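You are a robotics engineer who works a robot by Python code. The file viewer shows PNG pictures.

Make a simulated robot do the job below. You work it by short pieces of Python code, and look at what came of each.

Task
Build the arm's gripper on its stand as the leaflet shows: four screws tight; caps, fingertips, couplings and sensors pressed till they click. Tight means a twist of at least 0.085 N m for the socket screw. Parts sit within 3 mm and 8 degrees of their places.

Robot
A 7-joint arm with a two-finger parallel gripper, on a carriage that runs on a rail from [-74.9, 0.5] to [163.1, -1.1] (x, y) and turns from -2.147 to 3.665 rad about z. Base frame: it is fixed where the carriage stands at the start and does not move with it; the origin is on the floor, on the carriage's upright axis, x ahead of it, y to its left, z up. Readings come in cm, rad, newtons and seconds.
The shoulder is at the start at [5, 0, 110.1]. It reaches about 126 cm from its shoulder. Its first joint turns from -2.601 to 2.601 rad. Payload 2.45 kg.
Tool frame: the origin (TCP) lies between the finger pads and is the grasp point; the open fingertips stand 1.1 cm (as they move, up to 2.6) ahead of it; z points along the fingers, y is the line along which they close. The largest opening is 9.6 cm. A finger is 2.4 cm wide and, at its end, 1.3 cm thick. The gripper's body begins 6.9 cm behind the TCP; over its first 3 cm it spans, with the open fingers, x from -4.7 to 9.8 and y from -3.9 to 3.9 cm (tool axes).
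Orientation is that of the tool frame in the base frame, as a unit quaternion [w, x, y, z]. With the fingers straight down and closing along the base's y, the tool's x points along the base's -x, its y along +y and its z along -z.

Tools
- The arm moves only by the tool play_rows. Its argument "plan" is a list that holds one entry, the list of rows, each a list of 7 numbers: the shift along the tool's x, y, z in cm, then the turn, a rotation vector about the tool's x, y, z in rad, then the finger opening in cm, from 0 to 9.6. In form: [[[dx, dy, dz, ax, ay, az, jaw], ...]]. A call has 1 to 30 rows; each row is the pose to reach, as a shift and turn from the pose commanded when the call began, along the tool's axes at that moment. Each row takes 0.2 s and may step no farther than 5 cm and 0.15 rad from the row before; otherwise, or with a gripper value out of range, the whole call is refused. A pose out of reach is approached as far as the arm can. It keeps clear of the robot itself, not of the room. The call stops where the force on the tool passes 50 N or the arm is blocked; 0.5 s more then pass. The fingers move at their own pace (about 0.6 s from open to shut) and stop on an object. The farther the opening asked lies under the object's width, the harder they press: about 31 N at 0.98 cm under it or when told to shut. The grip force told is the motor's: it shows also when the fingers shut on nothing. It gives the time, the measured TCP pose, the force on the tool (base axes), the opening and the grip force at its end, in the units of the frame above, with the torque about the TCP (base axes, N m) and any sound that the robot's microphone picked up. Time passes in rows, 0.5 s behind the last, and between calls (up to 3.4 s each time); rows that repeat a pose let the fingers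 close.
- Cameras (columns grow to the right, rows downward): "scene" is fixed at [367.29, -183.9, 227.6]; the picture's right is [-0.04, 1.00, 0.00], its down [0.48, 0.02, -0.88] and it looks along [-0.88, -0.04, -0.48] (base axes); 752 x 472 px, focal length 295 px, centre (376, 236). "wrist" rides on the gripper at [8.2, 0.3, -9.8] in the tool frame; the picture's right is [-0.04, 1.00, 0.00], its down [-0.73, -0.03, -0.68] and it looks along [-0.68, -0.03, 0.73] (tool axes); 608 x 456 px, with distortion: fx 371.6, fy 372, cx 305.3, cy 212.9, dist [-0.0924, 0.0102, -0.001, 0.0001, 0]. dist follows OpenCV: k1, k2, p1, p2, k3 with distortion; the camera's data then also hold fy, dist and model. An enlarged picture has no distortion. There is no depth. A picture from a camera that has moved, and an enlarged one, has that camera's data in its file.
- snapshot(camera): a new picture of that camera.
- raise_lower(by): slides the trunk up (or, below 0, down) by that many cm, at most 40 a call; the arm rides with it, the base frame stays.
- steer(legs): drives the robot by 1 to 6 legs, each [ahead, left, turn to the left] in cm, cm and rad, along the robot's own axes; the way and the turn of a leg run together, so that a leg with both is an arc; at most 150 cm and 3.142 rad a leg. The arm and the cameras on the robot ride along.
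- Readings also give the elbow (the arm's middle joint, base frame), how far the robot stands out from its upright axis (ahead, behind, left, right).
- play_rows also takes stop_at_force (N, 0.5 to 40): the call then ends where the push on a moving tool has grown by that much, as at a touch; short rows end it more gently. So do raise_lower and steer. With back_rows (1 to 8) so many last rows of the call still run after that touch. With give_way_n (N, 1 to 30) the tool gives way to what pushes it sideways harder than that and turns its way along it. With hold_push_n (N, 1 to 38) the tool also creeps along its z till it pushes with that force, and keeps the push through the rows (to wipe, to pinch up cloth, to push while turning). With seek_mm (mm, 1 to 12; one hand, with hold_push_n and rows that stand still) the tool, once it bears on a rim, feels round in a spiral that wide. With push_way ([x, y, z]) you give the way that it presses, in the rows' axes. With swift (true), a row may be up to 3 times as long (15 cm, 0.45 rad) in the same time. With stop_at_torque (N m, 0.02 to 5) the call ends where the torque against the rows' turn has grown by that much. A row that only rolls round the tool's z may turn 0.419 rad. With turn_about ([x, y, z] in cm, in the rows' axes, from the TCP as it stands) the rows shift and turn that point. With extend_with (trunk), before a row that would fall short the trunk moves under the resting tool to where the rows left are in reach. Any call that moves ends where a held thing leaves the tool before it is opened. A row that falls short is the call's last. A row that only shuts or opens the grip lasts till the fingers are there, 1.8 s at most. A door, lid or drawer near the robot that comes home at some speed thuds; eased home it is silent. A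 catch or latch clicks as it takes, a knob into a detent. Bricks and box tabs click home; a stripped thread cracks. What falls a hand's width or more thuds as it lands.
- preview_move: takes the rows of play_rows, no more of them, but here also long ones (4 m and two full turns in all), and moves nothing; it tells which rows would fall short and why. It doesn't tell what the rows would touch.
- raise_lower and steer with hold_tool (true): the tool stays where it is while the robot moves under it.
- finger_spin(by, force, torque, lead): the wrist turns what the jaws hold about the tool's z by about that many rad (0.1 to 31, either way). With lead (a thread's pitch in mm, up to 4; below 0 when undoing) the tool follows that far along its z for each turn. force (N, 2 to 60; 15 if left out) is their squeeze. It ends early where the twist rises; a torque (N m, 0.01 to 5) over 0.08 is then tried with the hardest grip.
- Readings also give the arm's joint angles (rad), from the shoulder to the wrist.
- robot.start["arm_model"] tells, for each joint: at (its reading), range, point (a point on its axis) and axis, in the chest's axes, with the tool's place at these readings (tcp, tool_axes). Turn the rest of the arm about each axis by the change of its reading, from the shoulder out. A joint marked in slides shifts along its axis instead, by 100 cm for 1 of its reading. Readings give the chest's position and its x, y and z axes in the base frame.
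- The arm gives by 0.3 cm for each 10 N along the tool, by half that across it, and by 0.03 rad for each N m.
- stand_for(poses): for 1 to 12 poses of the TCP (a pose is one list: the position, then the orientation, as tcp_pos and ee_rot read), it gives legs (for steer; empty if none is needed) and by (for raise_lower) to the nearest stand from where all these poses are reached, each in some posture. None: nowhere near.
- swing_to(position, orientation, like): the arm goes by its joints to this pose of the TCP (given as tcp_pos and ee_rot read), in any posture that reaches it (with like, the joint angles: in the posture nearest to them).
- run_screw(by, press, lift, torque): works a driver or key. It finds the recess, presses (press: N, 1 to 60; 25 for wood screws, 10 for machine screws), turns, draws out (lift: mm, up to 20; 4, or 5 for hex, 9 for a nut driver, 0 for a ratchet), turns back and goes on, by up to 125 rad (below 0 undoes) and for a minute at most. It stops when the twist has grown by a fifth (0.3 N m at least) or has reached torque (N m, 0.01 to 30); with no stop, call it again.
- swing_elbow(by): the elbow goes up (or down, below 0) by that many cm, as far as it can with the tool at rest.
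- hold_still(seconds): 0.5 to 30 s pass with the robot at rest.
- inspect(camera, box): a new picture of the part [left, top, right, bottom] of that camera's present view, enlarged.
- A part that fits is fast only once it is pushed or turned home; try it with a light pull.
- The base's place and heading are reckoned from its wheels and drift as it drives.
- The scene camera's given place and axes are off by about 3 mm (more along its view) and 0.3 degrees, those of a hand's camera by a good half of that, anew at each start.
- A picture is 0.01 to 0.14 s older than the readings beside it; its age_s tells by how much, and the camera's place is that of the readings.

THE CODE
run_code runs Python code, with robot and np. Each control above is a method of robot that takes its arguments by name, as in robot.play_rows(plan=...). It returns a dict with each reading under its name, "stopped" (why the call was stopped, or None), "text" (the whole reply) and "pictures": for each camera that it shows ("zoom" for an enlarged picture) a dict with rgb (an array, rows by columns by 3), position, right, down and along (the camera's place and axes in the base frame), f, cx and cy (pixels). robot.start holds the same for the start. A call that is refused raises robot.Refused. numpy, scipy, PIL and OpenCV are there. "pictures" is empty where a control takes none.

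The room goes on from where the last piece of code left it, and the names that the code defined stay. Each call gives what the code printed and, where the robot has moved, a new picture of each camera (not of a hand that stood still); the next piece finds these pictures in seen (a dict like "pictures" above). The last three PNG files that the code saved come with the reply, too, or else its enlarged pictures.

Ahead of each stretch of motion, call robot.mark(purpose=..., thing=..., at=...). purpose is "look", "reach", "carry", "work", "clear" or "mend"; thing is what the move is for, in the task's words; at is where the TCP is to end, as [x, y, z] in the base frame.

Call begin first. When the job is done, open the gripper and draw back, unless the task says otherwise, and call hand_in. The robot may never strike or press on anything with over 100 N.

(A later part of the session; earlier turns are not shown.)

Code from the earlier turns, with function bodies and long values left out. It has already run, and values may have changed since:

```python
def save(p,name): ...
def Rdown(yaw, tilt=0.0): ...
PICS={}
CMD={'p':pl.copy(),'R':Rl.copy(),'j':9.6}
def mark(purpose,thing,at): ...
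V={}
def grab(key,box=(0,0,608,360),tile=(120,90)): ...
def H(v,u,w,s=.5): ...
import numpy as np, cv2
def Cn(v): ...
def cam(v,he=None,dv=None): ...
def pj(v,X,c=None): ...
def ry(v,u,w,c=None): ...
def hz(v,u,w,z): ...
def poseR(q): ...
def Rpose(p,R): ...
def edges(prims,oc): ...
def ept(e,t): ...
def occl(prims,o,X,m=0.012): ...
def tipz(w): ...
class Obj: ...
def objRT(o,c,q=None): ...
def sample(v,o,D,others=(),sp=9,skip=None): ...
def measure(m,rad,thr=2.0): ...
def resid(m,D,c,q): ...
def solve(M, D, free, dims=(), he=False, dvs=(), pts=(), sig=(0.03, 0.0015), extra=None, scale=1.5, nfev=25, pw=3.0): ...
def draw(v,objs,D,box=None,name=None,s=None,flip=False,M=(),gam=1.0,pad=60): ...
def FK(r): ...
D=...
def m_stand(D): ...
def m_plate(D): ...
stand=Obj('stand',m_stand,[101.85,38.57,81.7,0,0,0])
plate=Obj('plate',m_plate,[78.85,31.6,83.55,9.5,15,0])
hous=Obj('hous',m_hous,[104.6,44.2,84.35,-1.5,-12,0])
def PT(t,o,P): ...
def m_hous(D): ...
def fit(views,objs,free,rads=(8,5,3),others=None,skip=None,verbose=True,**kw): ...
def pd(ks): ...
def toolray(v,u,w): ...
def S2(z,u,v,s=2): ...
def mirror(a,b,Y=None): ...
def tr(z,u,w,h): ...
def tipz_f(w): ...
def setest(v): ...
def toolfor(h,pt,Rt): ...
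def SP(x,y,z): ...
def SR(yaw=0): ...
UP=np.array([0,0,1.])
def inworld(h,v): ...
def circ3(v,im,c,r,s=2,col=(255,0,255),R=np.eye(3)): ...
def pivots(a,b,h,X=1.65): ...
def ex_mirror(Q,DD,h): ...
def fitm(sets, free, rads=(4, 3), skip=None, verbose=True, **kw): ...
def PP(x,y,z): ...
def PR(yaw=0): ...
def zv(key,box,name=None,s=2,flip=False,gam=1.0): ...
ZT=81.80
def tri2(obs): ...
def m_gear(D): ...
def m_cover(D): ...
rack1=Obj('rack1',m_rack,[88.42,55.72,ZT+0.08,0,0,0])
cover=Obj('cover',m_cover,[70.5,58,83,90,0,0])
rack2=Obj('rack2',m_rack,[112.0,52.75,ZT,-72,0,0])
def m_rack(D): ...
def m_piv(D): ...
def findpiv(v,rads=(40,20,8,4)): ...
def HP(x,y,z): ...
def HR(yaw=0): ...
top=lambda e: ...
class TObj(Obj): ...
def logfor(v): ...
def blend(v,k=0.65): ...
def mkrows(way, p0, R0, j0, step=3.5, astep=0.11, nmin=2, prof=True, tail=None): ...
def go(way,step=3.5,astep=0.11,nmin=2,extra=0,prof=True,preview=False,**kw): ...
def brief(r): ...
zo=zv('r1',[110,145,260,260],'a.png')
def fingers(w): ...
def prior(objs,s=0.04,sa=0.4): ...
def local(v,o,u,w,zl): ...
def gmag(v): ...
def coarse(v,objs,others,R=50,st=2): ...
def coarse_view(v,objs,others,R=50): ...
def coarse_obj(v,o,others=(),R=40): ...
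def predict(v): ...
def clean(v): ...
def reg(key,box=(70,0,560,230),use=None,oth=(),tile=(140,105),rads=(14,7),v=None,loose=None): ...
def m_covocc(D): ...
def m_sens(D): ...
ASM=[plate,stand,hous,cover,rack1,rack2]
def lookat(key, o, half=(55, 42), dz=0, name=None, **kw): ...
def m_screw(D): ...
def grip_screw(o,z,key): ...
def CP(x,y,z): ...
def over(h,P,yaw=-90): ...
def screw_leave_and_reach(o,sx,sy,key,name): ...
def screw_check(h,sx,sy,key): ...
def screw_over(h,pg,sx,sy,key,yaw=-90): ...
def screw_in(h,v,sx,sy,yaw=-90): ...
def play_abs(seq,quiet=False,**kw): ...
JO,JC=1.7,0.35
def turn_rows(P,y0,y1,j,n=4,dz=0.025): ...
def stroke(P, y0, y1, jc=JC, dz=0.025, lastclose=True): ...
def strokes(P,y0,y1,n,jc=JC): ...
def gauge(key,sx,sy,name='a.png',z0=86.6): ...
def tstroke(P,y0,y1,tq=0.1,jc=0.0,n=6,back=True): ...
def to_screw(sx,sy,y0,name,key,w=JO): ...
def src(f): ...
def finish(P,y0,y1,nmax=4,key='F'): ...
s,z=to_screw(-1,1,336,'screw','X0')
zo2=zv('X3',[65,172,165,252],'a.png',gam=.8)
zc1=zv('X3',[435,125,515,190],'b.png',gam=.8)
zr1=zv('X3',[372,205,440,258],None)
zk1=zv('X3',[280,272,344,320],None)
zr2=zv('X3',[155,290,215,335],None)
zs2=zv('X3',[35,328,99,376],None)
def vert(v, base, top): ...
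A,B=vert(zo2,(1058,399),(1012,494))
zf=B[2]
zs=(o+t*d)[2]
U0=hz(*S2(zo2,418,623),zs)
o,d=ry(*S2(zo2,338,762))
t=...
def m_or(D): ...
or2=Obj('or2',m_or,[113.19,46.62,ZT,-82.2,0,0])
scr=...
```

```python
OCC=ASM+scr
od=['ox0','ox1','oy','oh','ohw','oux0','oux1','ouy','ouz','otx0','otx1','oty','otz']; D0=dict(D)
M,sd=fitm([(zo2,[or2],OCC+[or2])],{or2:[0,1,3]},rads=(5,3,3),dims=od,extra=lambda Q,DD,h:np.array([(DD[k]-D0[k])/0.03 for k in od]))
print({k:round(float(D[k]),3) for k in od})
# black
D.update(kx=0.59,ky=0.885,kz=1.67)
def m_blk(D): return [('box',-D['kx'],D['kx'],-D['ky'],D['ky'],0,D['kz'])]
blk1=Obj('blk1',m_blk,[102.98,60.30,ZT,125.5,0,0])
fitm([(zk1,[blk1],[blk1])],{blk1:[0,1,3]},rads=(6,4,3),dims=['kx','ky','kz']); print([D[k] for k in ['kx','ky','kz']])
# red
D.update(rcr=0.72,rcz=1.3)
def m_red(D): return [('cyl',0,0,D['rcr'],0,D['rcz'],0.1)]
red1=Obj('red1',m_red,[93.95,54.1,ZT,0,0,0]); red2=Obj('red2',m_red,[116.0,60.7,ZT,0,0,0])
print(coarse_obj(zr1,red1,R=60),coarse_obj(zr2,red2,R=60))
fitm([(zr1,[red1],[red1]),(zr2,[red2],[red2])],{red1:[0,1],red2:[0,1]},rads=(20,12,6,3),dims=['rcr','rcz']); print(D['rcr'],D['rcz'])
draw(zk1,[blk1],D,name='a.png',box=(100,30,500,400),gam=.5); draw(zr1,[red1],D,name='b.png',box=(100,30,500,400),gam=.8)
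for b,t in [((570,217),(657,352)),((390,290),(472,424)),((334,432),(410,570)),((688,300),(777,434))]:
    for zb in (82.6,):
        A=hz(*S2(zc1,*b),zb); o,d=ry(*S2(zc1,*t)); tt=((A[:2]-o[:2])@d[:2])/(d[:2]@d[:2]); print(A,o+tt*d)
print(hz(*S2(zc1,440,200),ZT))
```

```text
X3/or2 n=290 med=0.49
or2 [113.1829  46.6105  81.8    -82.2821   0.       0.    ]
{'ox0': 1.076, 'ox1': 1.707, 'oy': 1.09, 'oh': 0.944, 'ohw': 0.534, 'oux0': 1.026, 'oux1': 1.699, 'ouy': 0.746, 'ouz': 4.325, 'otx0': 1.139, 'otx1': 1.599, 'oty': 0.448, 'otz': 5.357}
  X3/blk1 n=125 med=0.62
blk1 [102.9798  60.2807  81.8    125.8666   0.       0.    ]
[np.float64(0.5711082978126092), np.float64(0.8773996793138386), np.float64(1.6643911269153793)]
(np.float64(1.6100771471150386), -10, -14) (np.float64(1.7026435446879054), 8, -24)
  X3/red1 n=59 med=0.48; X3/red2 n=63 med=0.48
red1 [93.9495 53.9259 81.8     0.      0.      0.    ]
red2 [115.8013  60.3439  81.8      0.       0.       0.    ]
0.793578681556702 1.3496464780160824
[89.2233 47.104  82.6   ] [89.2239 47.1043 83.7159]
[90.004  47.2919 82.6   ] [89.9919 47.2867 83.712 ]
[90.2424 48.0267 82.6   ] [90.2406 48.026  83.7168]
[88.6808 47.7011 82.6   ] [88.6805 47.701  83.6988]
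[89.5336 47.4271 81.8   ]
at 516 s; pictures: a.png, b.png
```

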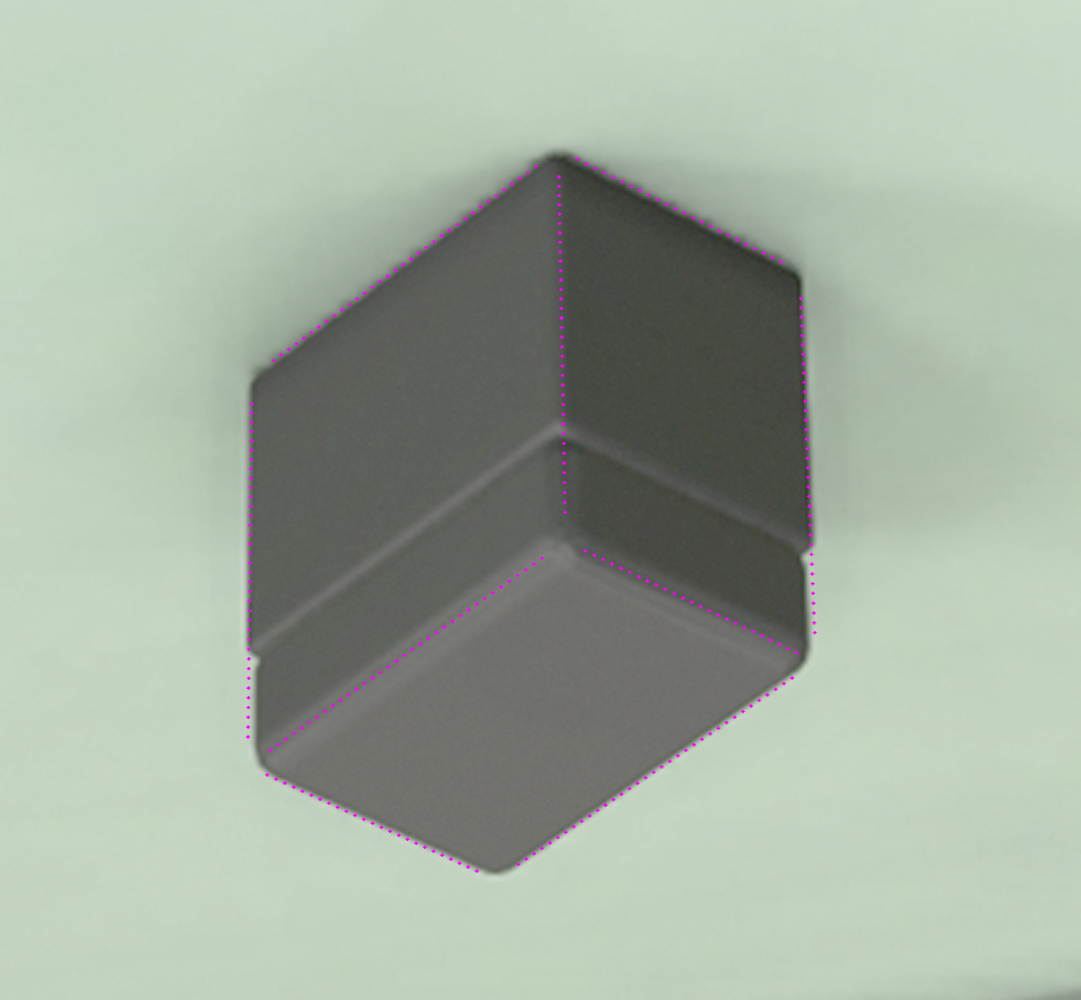

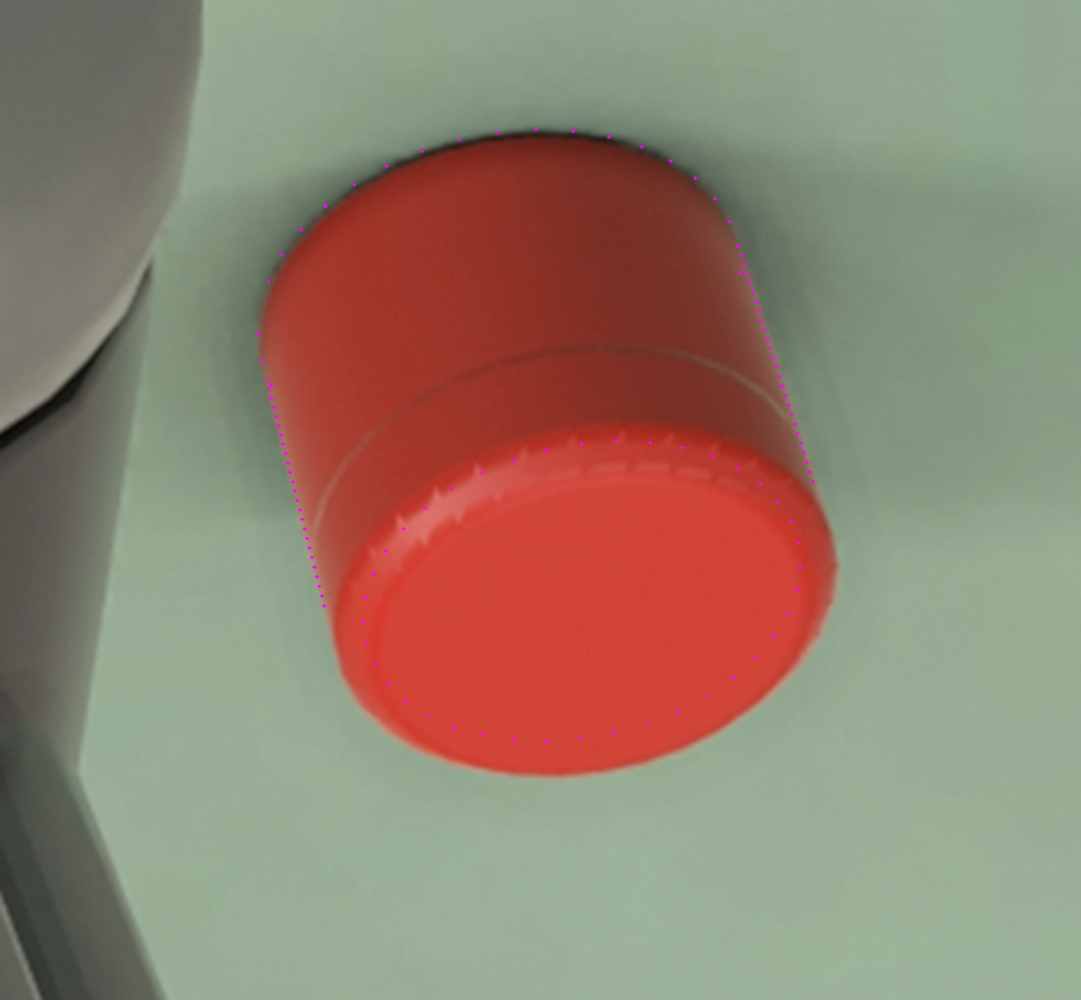

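```python
D['rcz']=1.5
fitm([(zr1,[red1],[red1]),(zr2,[red2],[red2])],{red1:[0,1],red2:[0,1]},rads=(5,3),dims=['rcr','rcz']); print(D['rcr'],D['rcz'])
D.update(cur=0.39,cul=0.85,cuR=0.8,cuh=1.97,cubr=0.66,cuz=2.8,cuhr=0.31)
def m_cpl(D): return [('cyl',0,0,D['cur'],0.03,D['cul']),('prism',[(D['cuR']*np.cos(k*np.pi/3),D['cuR']*np.sin(k*np.pi/3)) for k in range(6)],D['cul'],D['cuh']),('cyl',0,0,D['cubr'],D['cuh'],D['cuz'],0.03),('hole',0,0,D['cuhr'],D['cuz'])]
cp1=Obj('cp1',m_cpl,[89.49,47.8,ZT,13,0,0])
print(coarse_obj(zc1,cp1,R=30))
cd=['cur','cul','cuR','cuh','cubr','cuz','cuhr']
fitm([(zc1,[cp1],[cp1])],{cp1:[0,1,3]},rads=(16,10,6,3),dims=cd); print({k:round(float(D[k]),3) for k in cd})
draw(zc1,[cp1],D,name='a.png',box=(130,60,470,400),gam=.8)
zs2b=zs2
for b,t in [((2*(978-608),2*(540-454)),(2*(850-608),2*(790-454)))]: print(vert(zs2,b,t))
D.update(ser=0.39,sel=0.87,sebr=0.7,sebl=2.9,setr=0.52,setl=0.65)
sn2=Obj('sn2',m_sens,[131.8,62.6,ZT,0,0,0]); sn2.q[:2]=hz(*S2(zs2,2*(975-608),2*(553-454)),ZT)[:2]; print(sn2.q)
draw(zs2,[sn2],D,name='b.png',box=(130,60,470,400),gam=.8); draw(zr1,[red1],D,name='c.png',box=(100,30,500,400),gam=.8)
```

```text
X3/red1 n=81 med=0.91; X3/red2 n=87 med=0.61
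red1 [93.9508 53.9357 81.8     0.      0.      0.    ]
red2 [115.7997  60.3376  81.8      0.       0.       0.    ]
0.7965862862851604 1.4913452760421624
(np.float64(2.1890603986755246), 4, 6)
  X3/cp1 n=183 med=0.46
cp1 [89.4881 47.8182 81.8    10.4317  0.      0.    ]
{'cur': 0.408, 'cul': 0.85, 'cuR': 0.798, 'cuh': 2.082, 'cubr': 0.679, 'cuz': 2.887, 'cuhr': 0.296}
(array([132.0997,  62.8705,  81.8   ]), array([132.0886,  62.8838,  85.2661]))
[132.3883  63.1672  81.8      0.       0.       0.    ]
at 516 s; pictures: a.png, b.png, c.png
```

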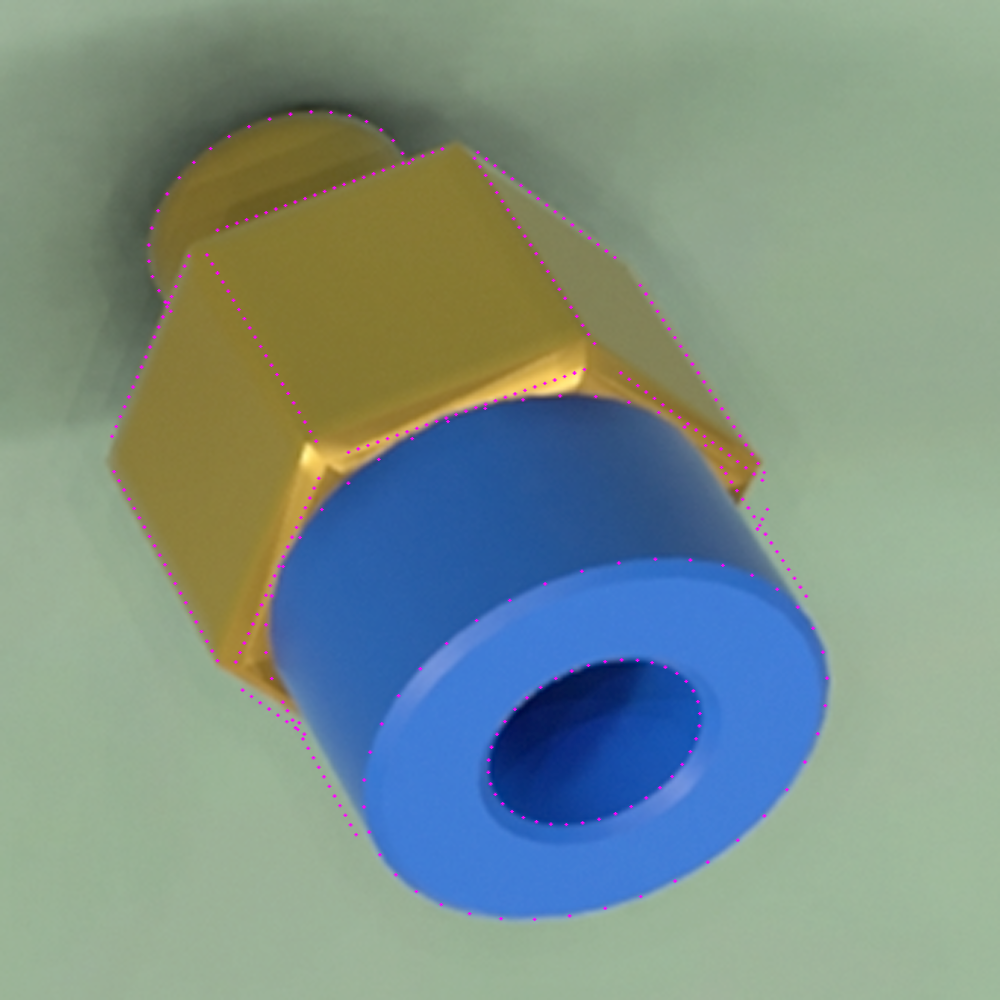

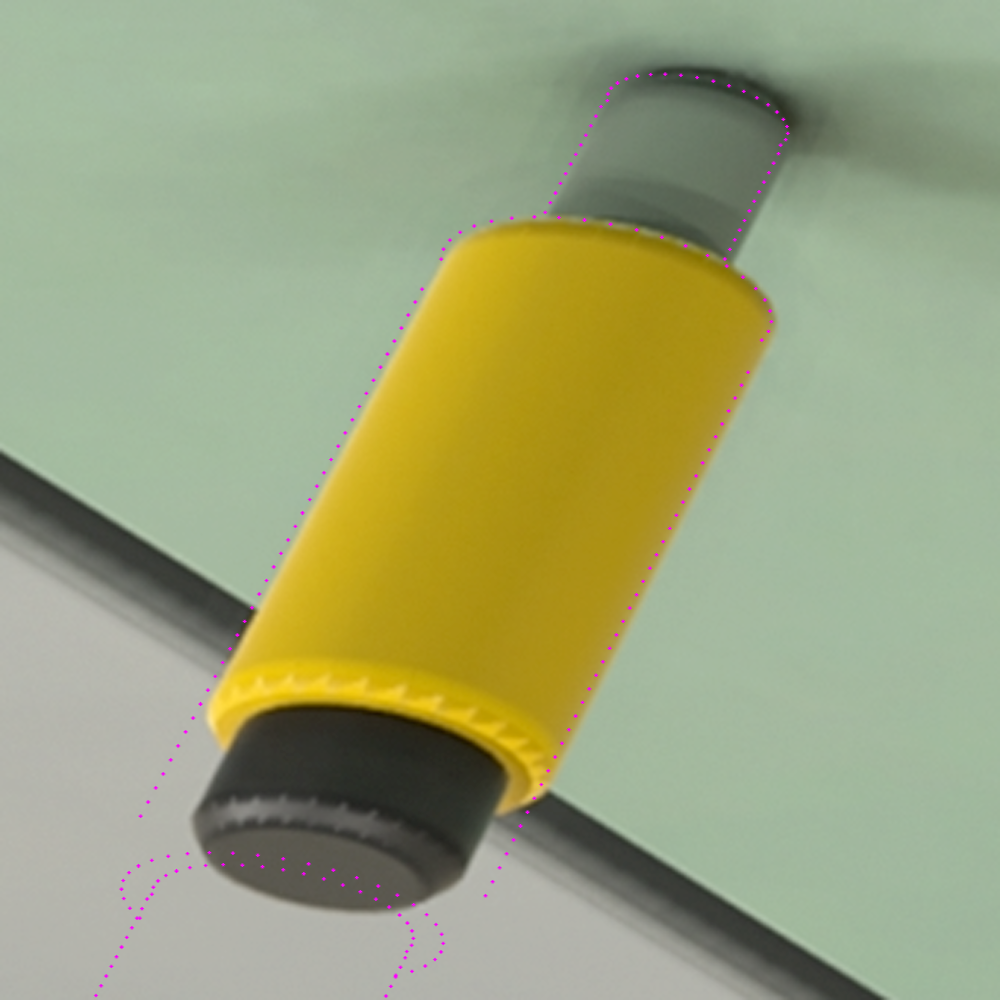

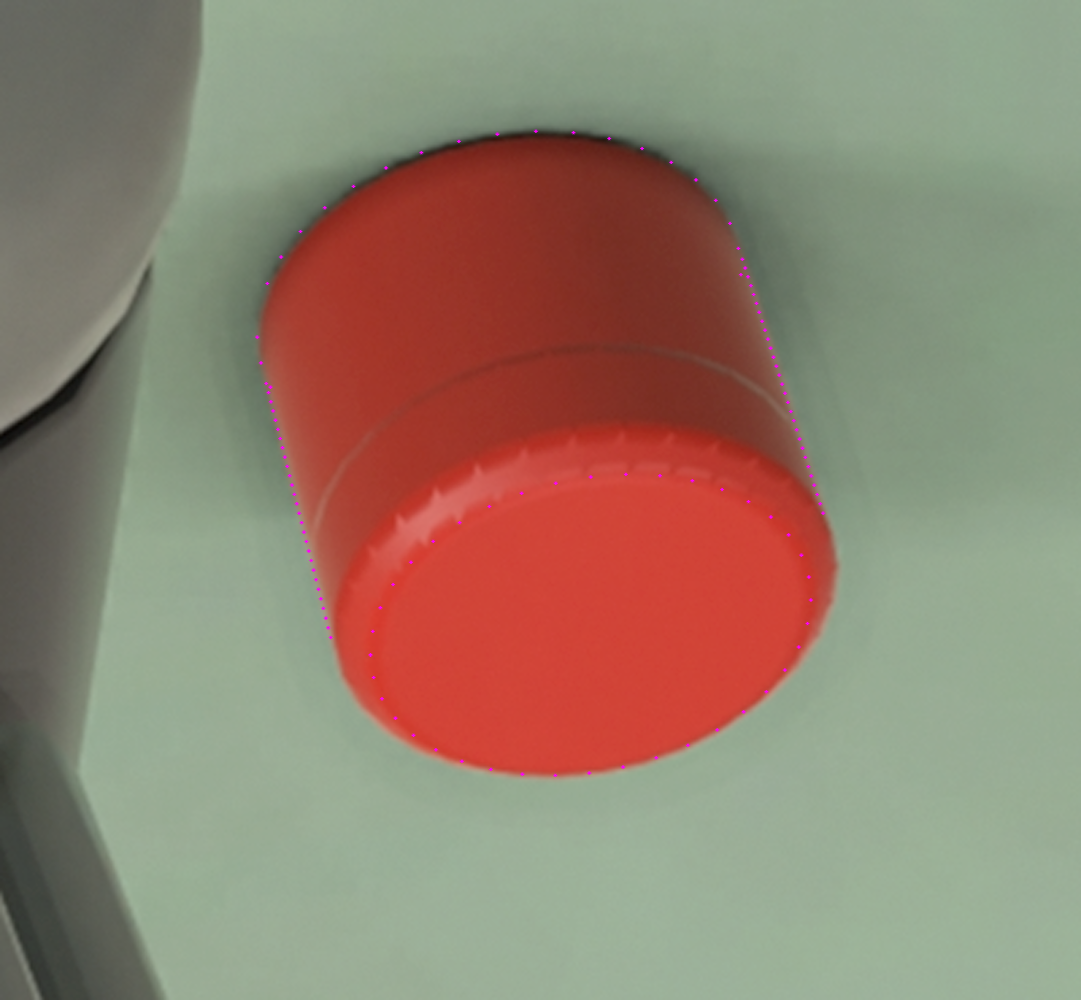

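```python
D.update(sebl=2.2,setl=0.5,cubr=0.655)
def m_cpl(D): return [('cyl',0,0,D['cur'],0.03,D['cul']),('prism',[(D['cuR']*np.cos(k*np.pi/3),D['cuR']*np.sin(k*np.pi/3)) for k in range(6)],D['cul'],D['cuh']),('cyl',0,0,D['cubr'],D['cuh'],D['cuz']),('hole',0,0,D['cuhr'],D['cuz'])]
cp1.model=m_cpl; D['cuh']=2.03
sd_=['ser','sel','sebr','sebl','setr','setl']
fitm([(zs2,[sn2],[sn2])],{sn2:[0,1]},rads=(10,6,3),dims=sd_); print({k:round(float(D[k]),3) for k in sd_})
draw(zs2,[sn2],D,name='a.png',box=(130,60,470,400),gam=.8)
zl=zv('X3',[440,280,608,406],None); save(cv2.resize(np.ascontiguousarray(zl['rgb'][::-1,::-1]),None,fx=2,fy=2,interpolation=cv2.INTER_CUBIC),'b.png')
print({k:(type(v), getattr(v,'shape',None) if not isinstance(v,dict) else v['rgb'].shape) for k,v in PICS.items()})
save(cv2.resize(zo['rgb'],None,fx=1.5,fy=1.5),'c.png'); print(zo.get('key'))
```

```text
X3/sn2 n=129 med=0.26
sn2 [132.2707  63.1096  81.8      0.       0.       0.    ]
{'ser': 0.394, 'sel': 0.933, 'sebr': 0.69, 'sebl': 2.176, 'setr': 0.545, 'setl': 0.474}
{'look0': (<class 'dict'>, (456, 608, 3)), 'L_stand': (<class 'dict'>, (454, 608, 3)), 'L_blue': (<class 'dict'>, (454, 608, 3)), 'L_mid': (<class 'dict'>, (454, 608, 3)), 'L_r1': (<class 'dict'>, (454, 608, 3)), 'L_r2': (<class 'dict'>, (454, 608, 3)), 'L_cov': (<class 'dict'>, (454, 608, 3)), 'f1': (<class 'dict'>, (454, 608, 3)), 'f2': (<class 'dict'>, (454, 608, 3)), 'pin': (<class 'dict'>, (454, 608, 3))}
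r1
at 516 s; pictures: a.png, b.png, c.png
```

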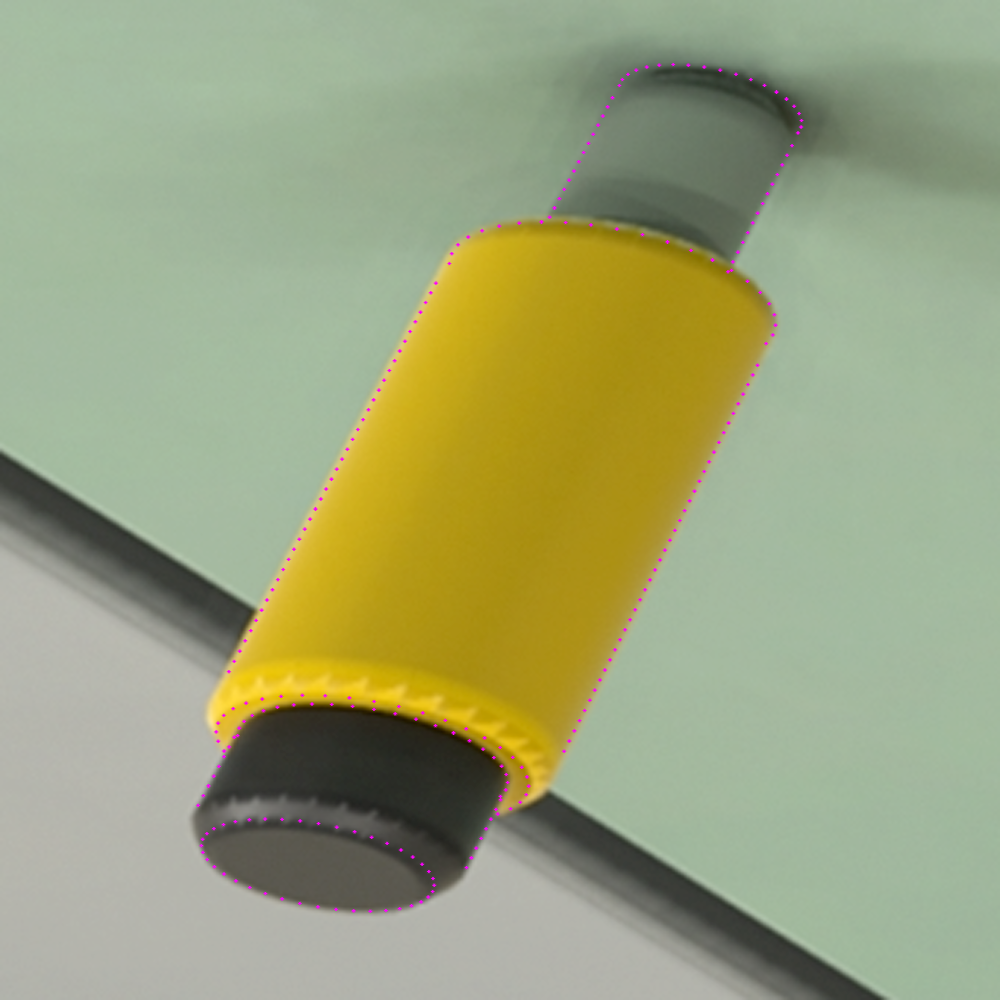

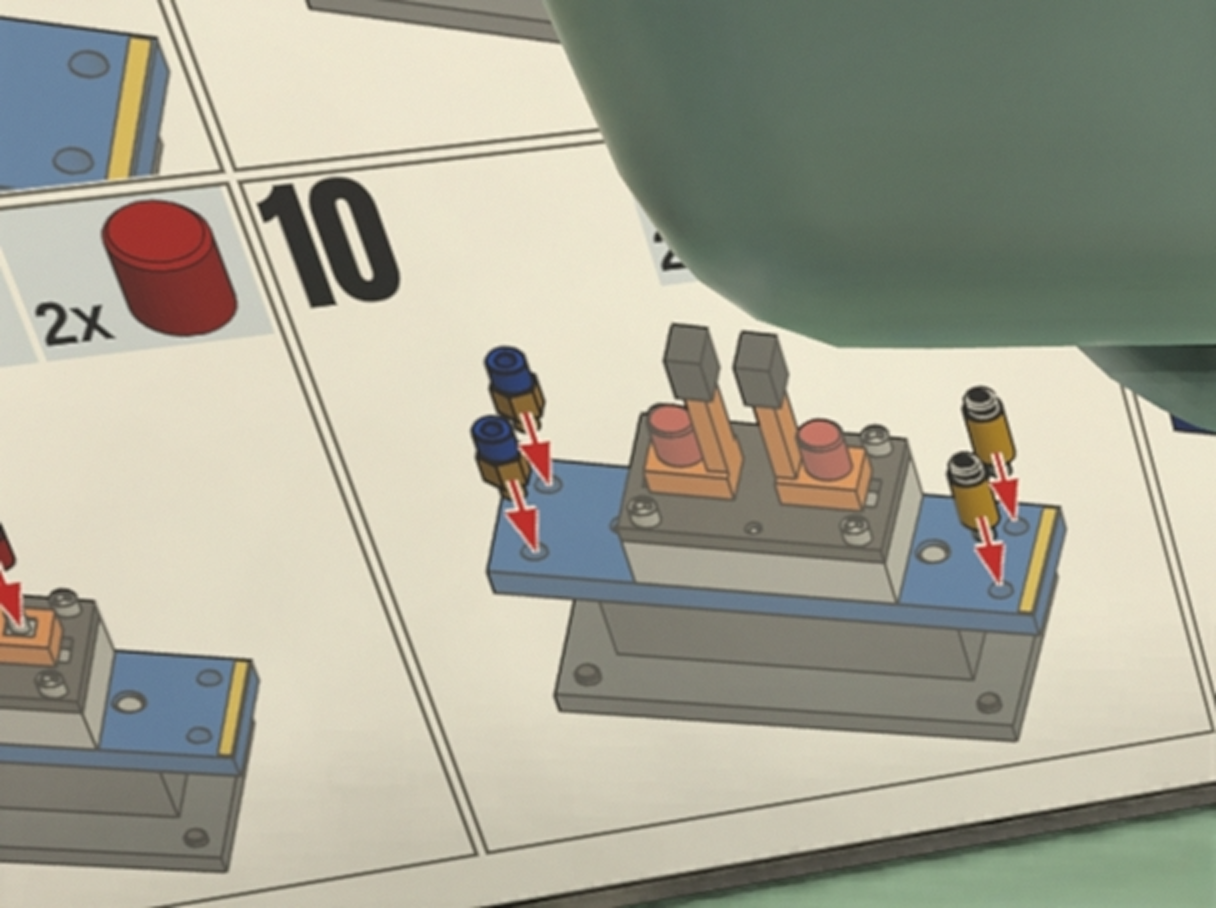

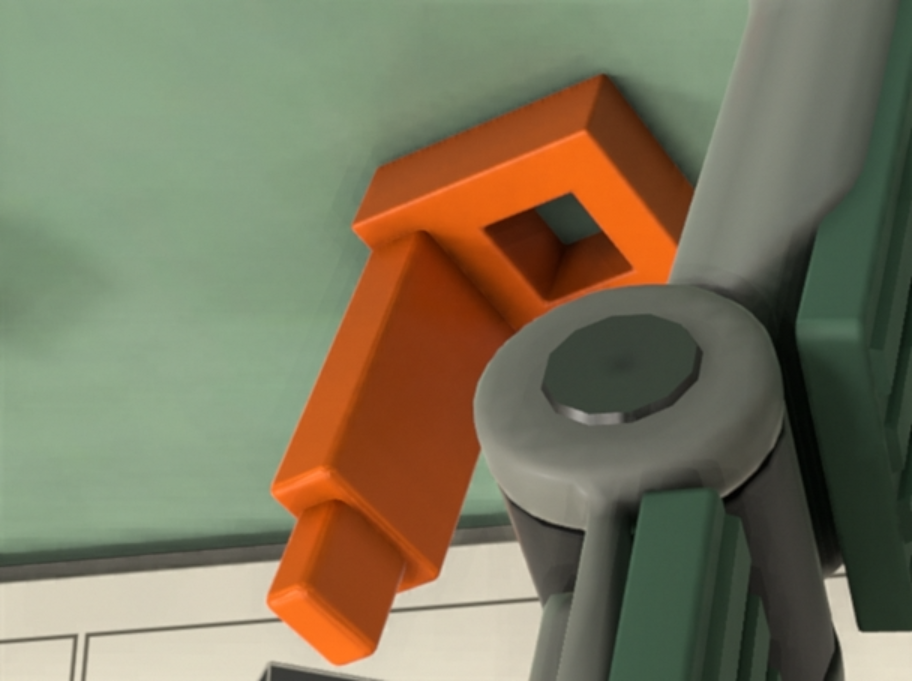

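```python
print(type(m_covocc), rack1.model)
covo=Obj('covo',m_covocc,cover.q.copy())
def m_post(D): return [('box',-D['rbx'],D['rbx'],-D['rby'],D['rby'],D['rh2']-0.12,D['rh2']),('box',-D['rpw'],D['rpw'],-D['rpw'],D['rpw'],D['rh2'],D['rh3']),('cyl',0,0,D['rpr'],D['rh3'],D['rh4'],0.1)]
p1=Obj('p1',m_post,rack1.q.copy()); p2=Obj('p2',m_post,rack2.q.copy())
za=zv('X3',[95,98,195,173]); zb=zv('X3',[208,68,308,143])
fitm([(za,[p1],[p1]),(zb,[p2],[p2])],{p1:[0,1,3],p2:[0,1,3]},rads=(14,8,4,3))
draw(za,[p1,cover],D,name='a.png',box=(0,0,999,999),gam=.8); draw(zb,[p2,cover],D,name='b.png',box=(0,0,999,999),gam=.8)
Rp,pp=objRT(plate,None)
print(Rp.T@(p1.q[:3]-pp),Rp.T@(p2.q[:3]-pp))
or1=Obj('or1',m_or,[94.85,60.4,ZT,20,0,0]); print(coarse_obj(zo,or1,R=60))
fitm([(zo,[or1],[or1])],{or1:[0,1,3]},rads=(14,8,4,3)); draw(zo,[or1],D,name='c.png',box=(0,0,999,999))
```

```text
<class 'function'> <function m_rack at 0x7fdddca51580>
  X3/p1 n=152 med=1.03; X3/p2 n=142 med=0.91
p1 [104.1877  38.3618  87.612   -0.7595   0.       0.    ]
p2 [ 99.4229  38.5044  87.612  180.503    0.       0.    ]
[ 2.3069 -0.0509  0.8094] [-2.4593  0.0318  0.8094]
(np.float64(2.3652357966555786), -8, -10)
  r1/or1 n=199 med=0.50
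or1 [94.8999 60.2067 81.8    20.9421  0.      0.    ]
at 516 s; pictures: a.png, b.png, c.png
```

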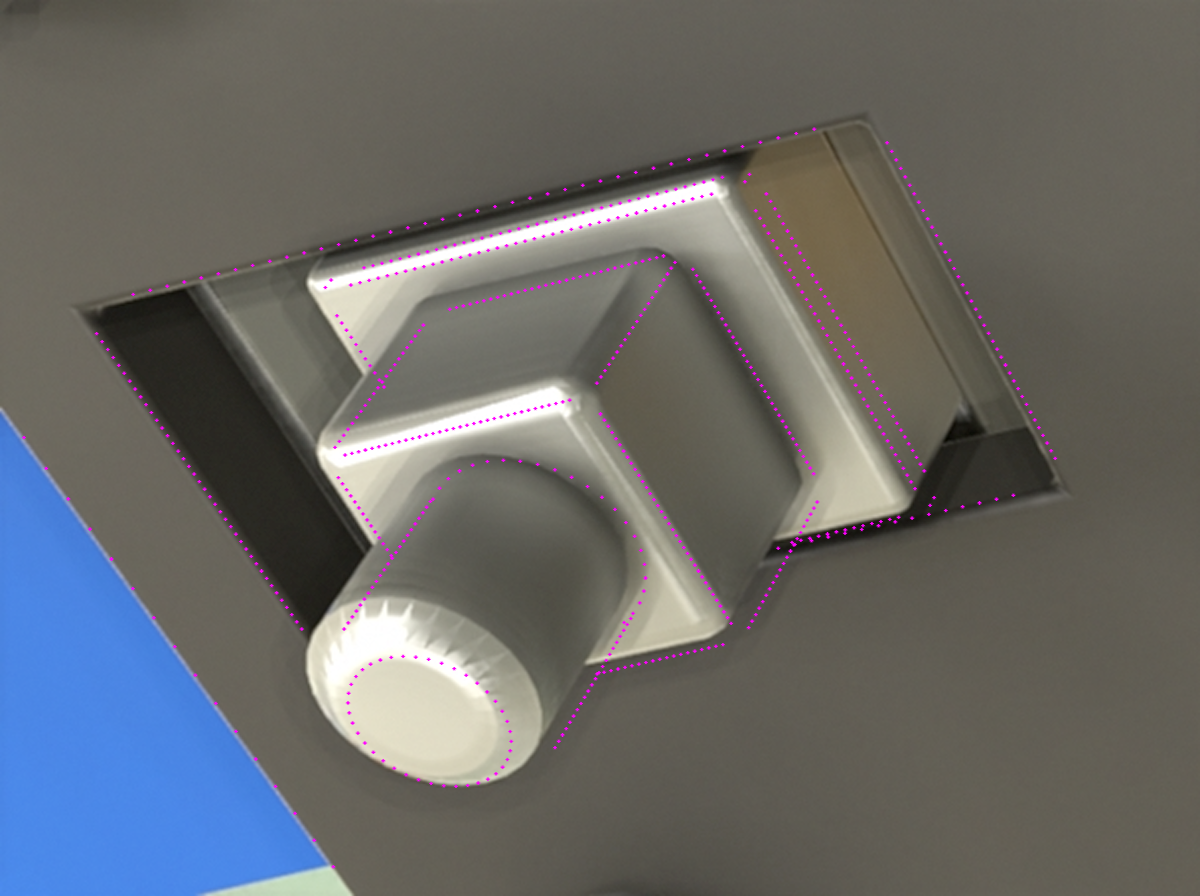

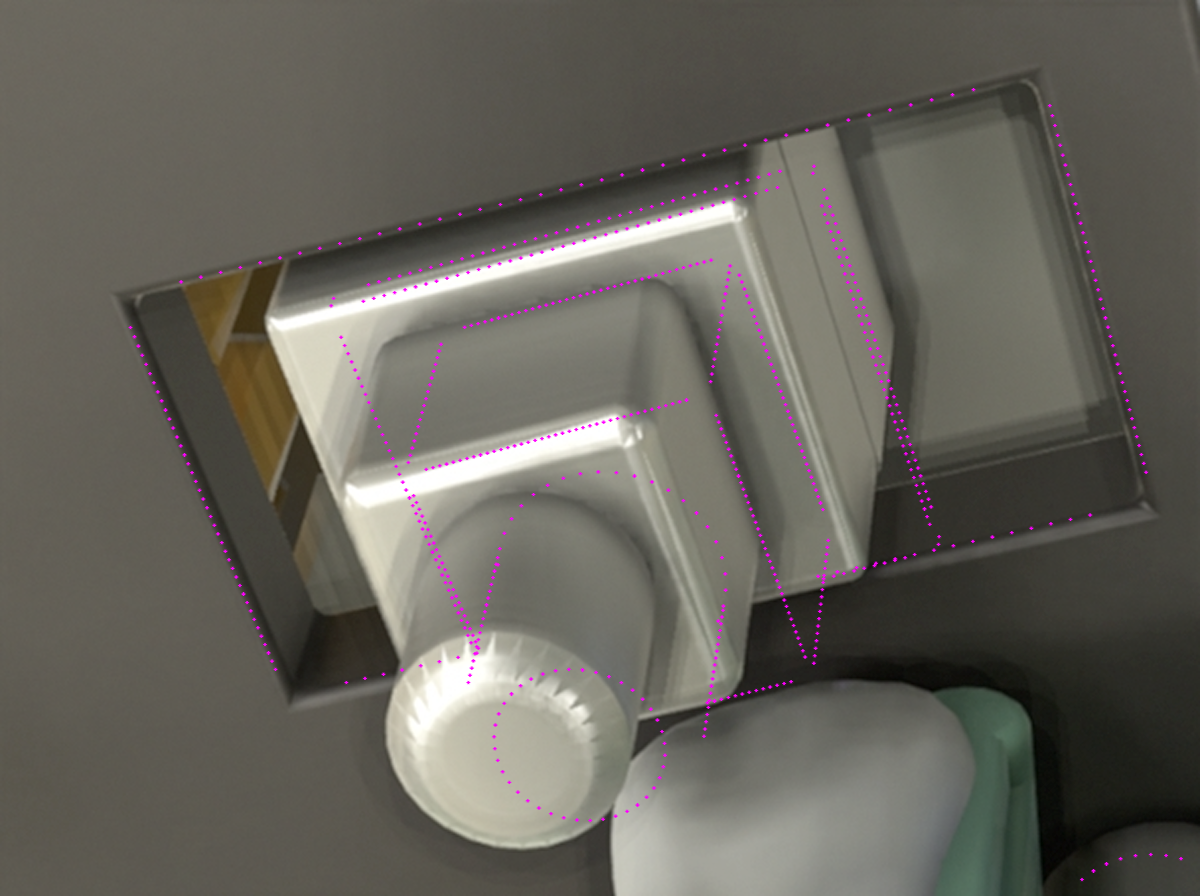

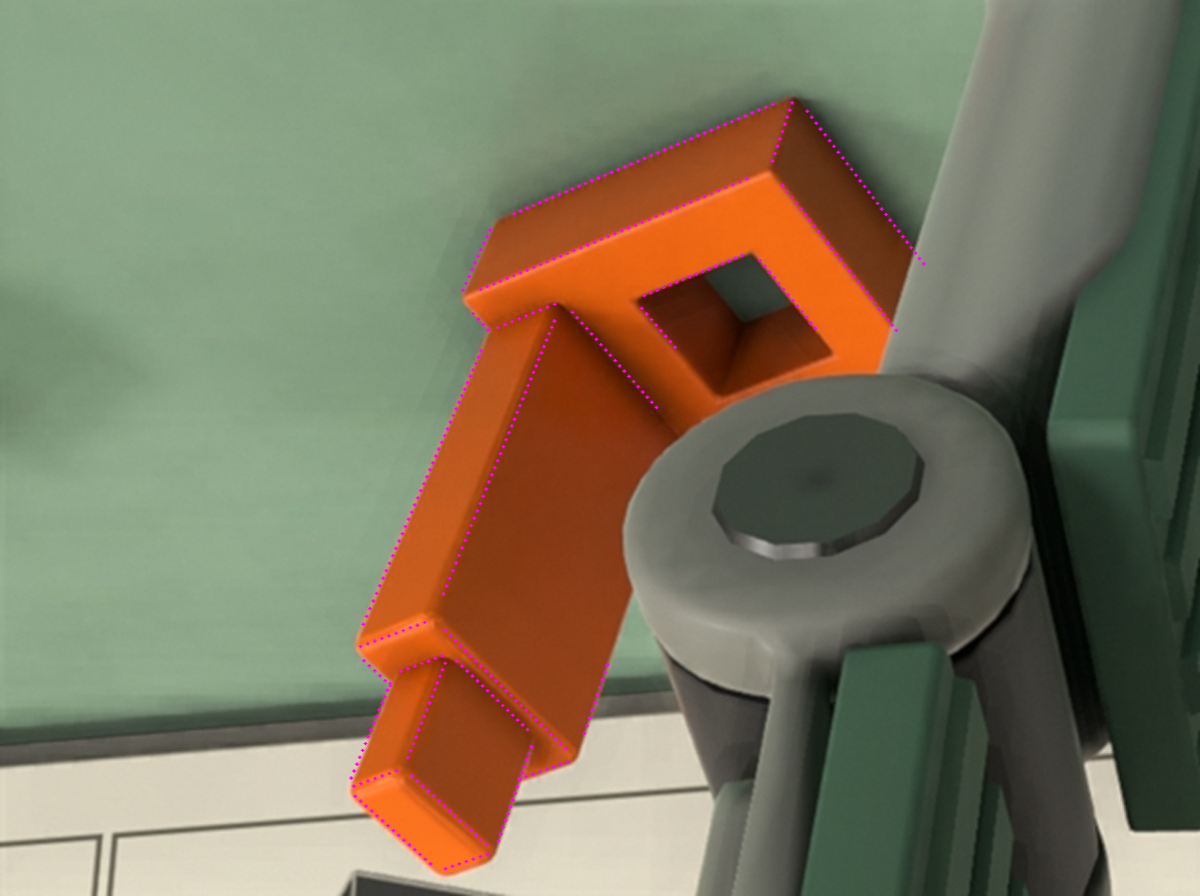

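```python
def m_post(D): 
    w=D['rpw']; return [('box',-D['rbx'],D['rbx'],-D['rby'],D['rby'],D['rh2']-0.6,D['rh2']),('box',-w,w,-w,w,D['rh2'],D['rh3']),('cyl',0,0,D['rpr'],D['rh3'],D['rh4'],0.1)]
p1.model=m_post; p2.model=m_post
p1.q[:2]=[104.25,38.38]; p2.q[:2]=[99.65,38.5]
for zz,p in ((za,p1),(zb,p2)):
    print(coarse_obj(zz,p,[covo],R=16))
fitm([(za,[p1],[p1,covo]),(zb,[p2],[p2,covo])],{p1:[0,1,3],p2:[0,1,3]},rads=(6,4,3))
draw(za,[p1],D,name='a.png',box=(0,0,999,999),gam=.8); draw(zb,[p2],D,name='b.png',box=(0,0,999,999),gam=.8)
print(Rp.T@(p1.q[:3]-pp),Rp.T@(p2.q[:3]-pp))
# rack 2 in earlier views
for k in ['W1','W2','X0','X1','X2']:
    vv=V[k]; t=Obj('t',m_post,p2.q.copy())
    try:
        coarse_obj(vv,t,[covo],R=25); fitm([(vv,[t],[t,covo])],{t:[0,1]},rads=(4,3),verbose=False); print(k,t.q[:2])
    except Exception as e: print(k,e)
```

```text
(np.float64(2.0839507641760986), -2, -10)
(np.float64(2.0991788259705473), 0, 2)
  X3/p1 n=213 med=0.88; X3/p2 n=237 med=0.85
p1 [104.2349  38.3201  87.612   -0.2909   0.       0.    ]
p2 [ 99.6581  38.5061  87.612  179.6217   0.       0.    ]
[ 2.3546 -0.092   0.8094] [-2.2242  0.0365  0.8094]
W1 [99.6756 38.4701]
W2 [99.6684 38.4866]
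X0 [99.578  38.4849]
X1 [99.6526 38.4916]
X2 [99.6538 38.4926]
at 516 s; pictures: a.png, b.png
```

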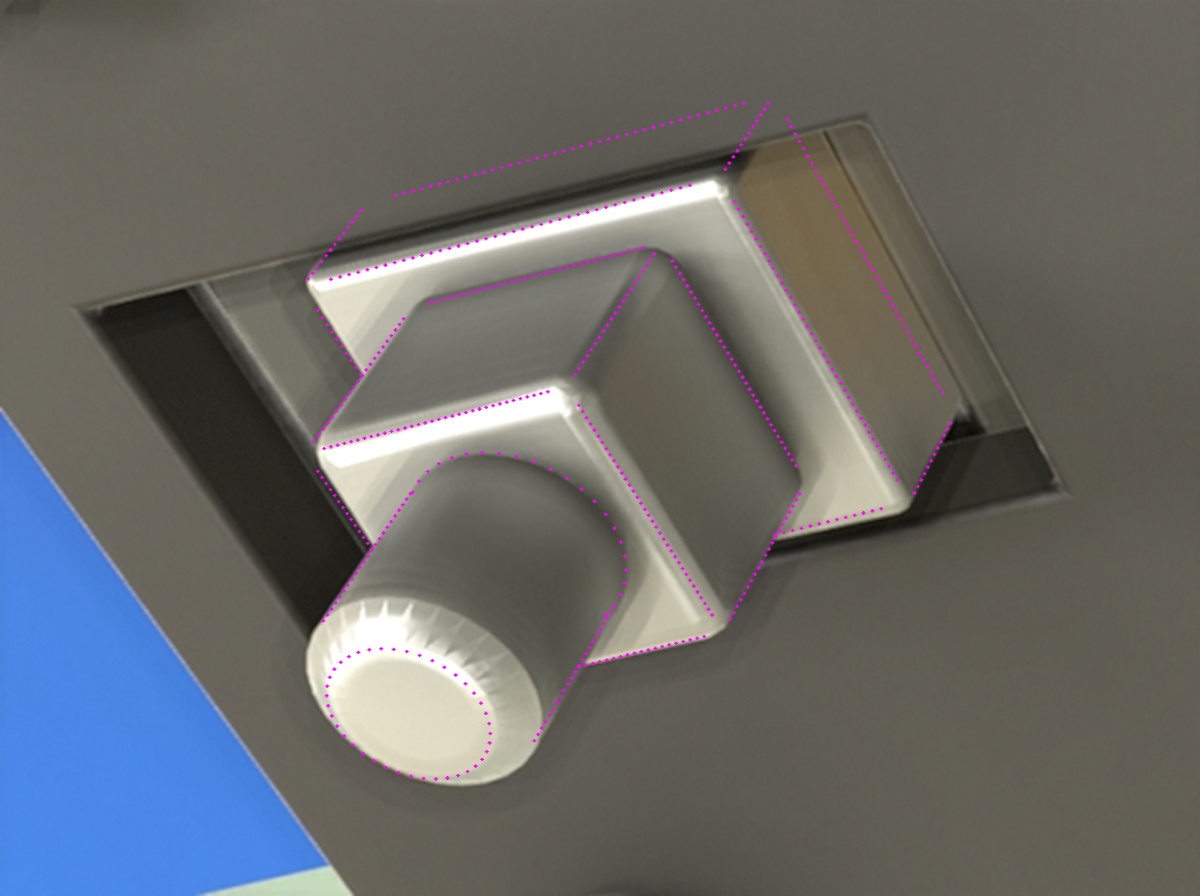

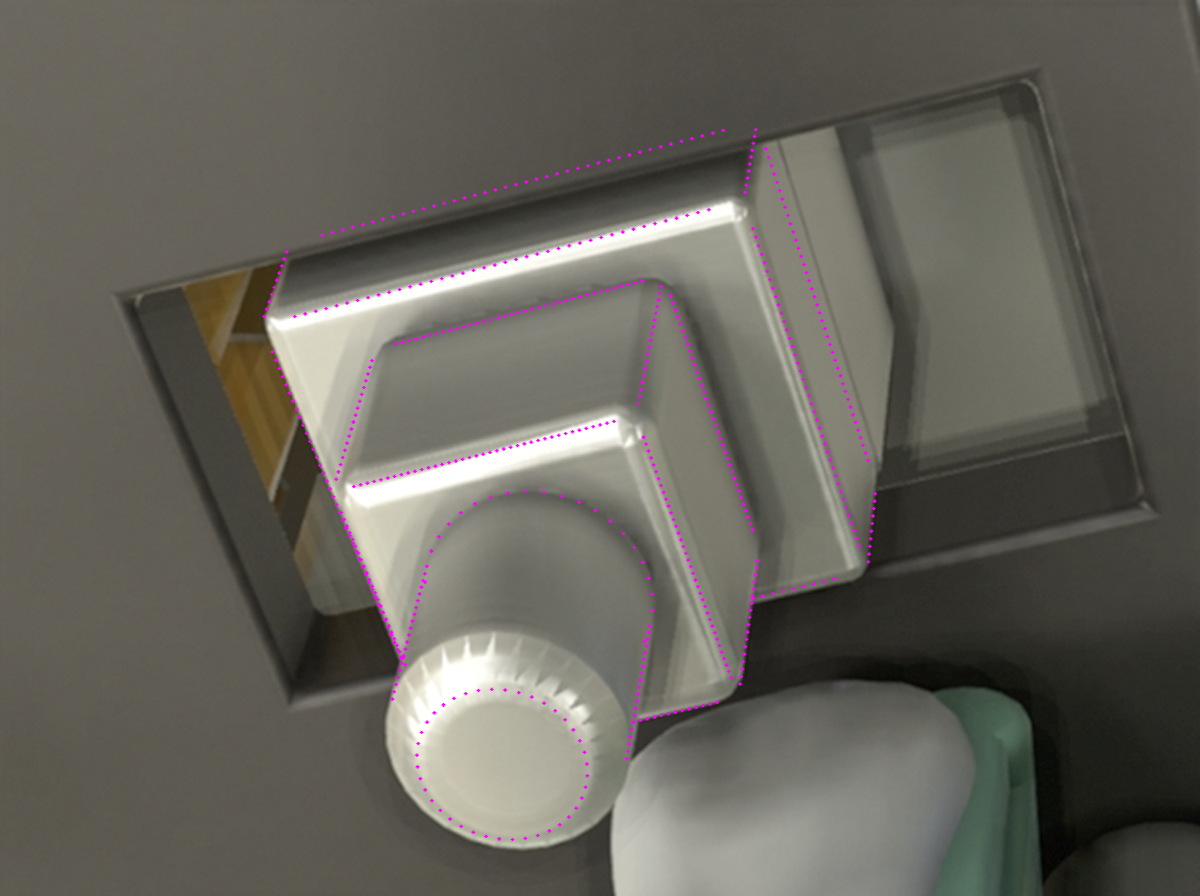

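```python
rack1.q[:2]=p1.q[:2]; rack2.q[:2]=p2.q[:2]
def OP(o,x,y,z): R,p=objRT(o,None); return p+R@np.array([x,y,z])
blend(V['X3'],0.7)
p0=CMD['p'].copy(); R0=Rdown(257); CMD['R']=R0
mark('clear','screw',p0+UP*2.8)
go([(p0,R0,JO)],nmin=1,extra=1)
yg=or2.q[3]+180; pg=OP(or2,1.36,0,2.35+2.75); print(yg,pg)
mark('reach','orange finger',pg)
a=p0+UP*2.9; b=pg+UP*3.7
way=[(a,R0,JO,1.2),(np.array([*(a+(b-a)*0.55)[:2],a[2]+0.5]),Rdown(257-85),2.2),(np.array([*(a+(b-a)*0.95)[:2],94.0]),Rdown(yg+14),2.9),(b,Rdown(yg),2.9,1.2)]
go(way,astep=0.135,preview=True)
```

```text
est-cmd [-0.0057  0.0461  0.0316] [-0.0027  0.0008  0.0074]
t=516.5 p=[98.31, 40.69, 92.55] yaw=-102.91 F=[-0.5, 0.1, 0.1] T=[-0.02, 0.0, 0.02] w=1.7 g=0.0 stop=None q=[-0.829, 1.641, 0.051, 0.051, -0.005, -1.641, -0.52] ['mean force: [-0.47, -0.21, -0.14]']
   read-aim [ 0.0024 -0.1579  0.1829] [-0.0022 -0.0069  0.0015]
97.71793379113933 [113.3656  45.2628  86.9   ]
25 every row is in reach
at 517 s; pictures: scene, wrist
```

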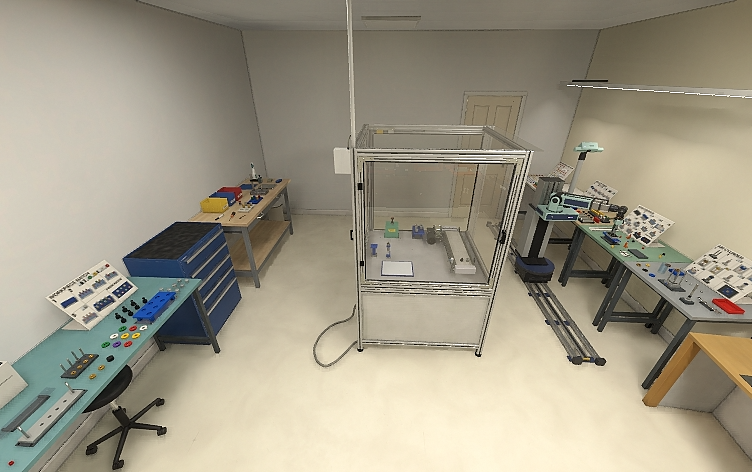

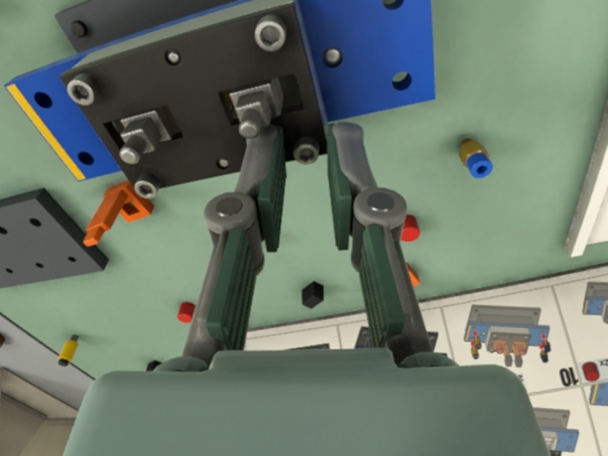

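```python
r=go(way,astep=0.135)
z=lookat('O1',or2,half=(70,52),dz=2.2)
t=Obj('t',m_or,or2.q.copy()); print(coarse_obj(z,t,R=40)); fitm([(z,[t],[t])],{t:[0,1,3]},rads=(6,4,3))
draw(z,[t],D,name='a.png',box=(0,0,999,999)); print(t.q-or2.q, cam(z)[2],CMD['p'])
```

```text
Traceback (most recent call last):
  File "code128", line 1, in <module>
    r=go(way,astep=0.135)
  File "code56", line 21, in go
    r=upd(robot.play_rows(plan=[rows],**kw)); brief(r)
          ~~~~~~~~~~~~~~~^^^^^^^^^^^^^^^^^^
Refused: row 9 steps farther than a row can; nothing moved
at 517 s; pictures: scene, wrist
```

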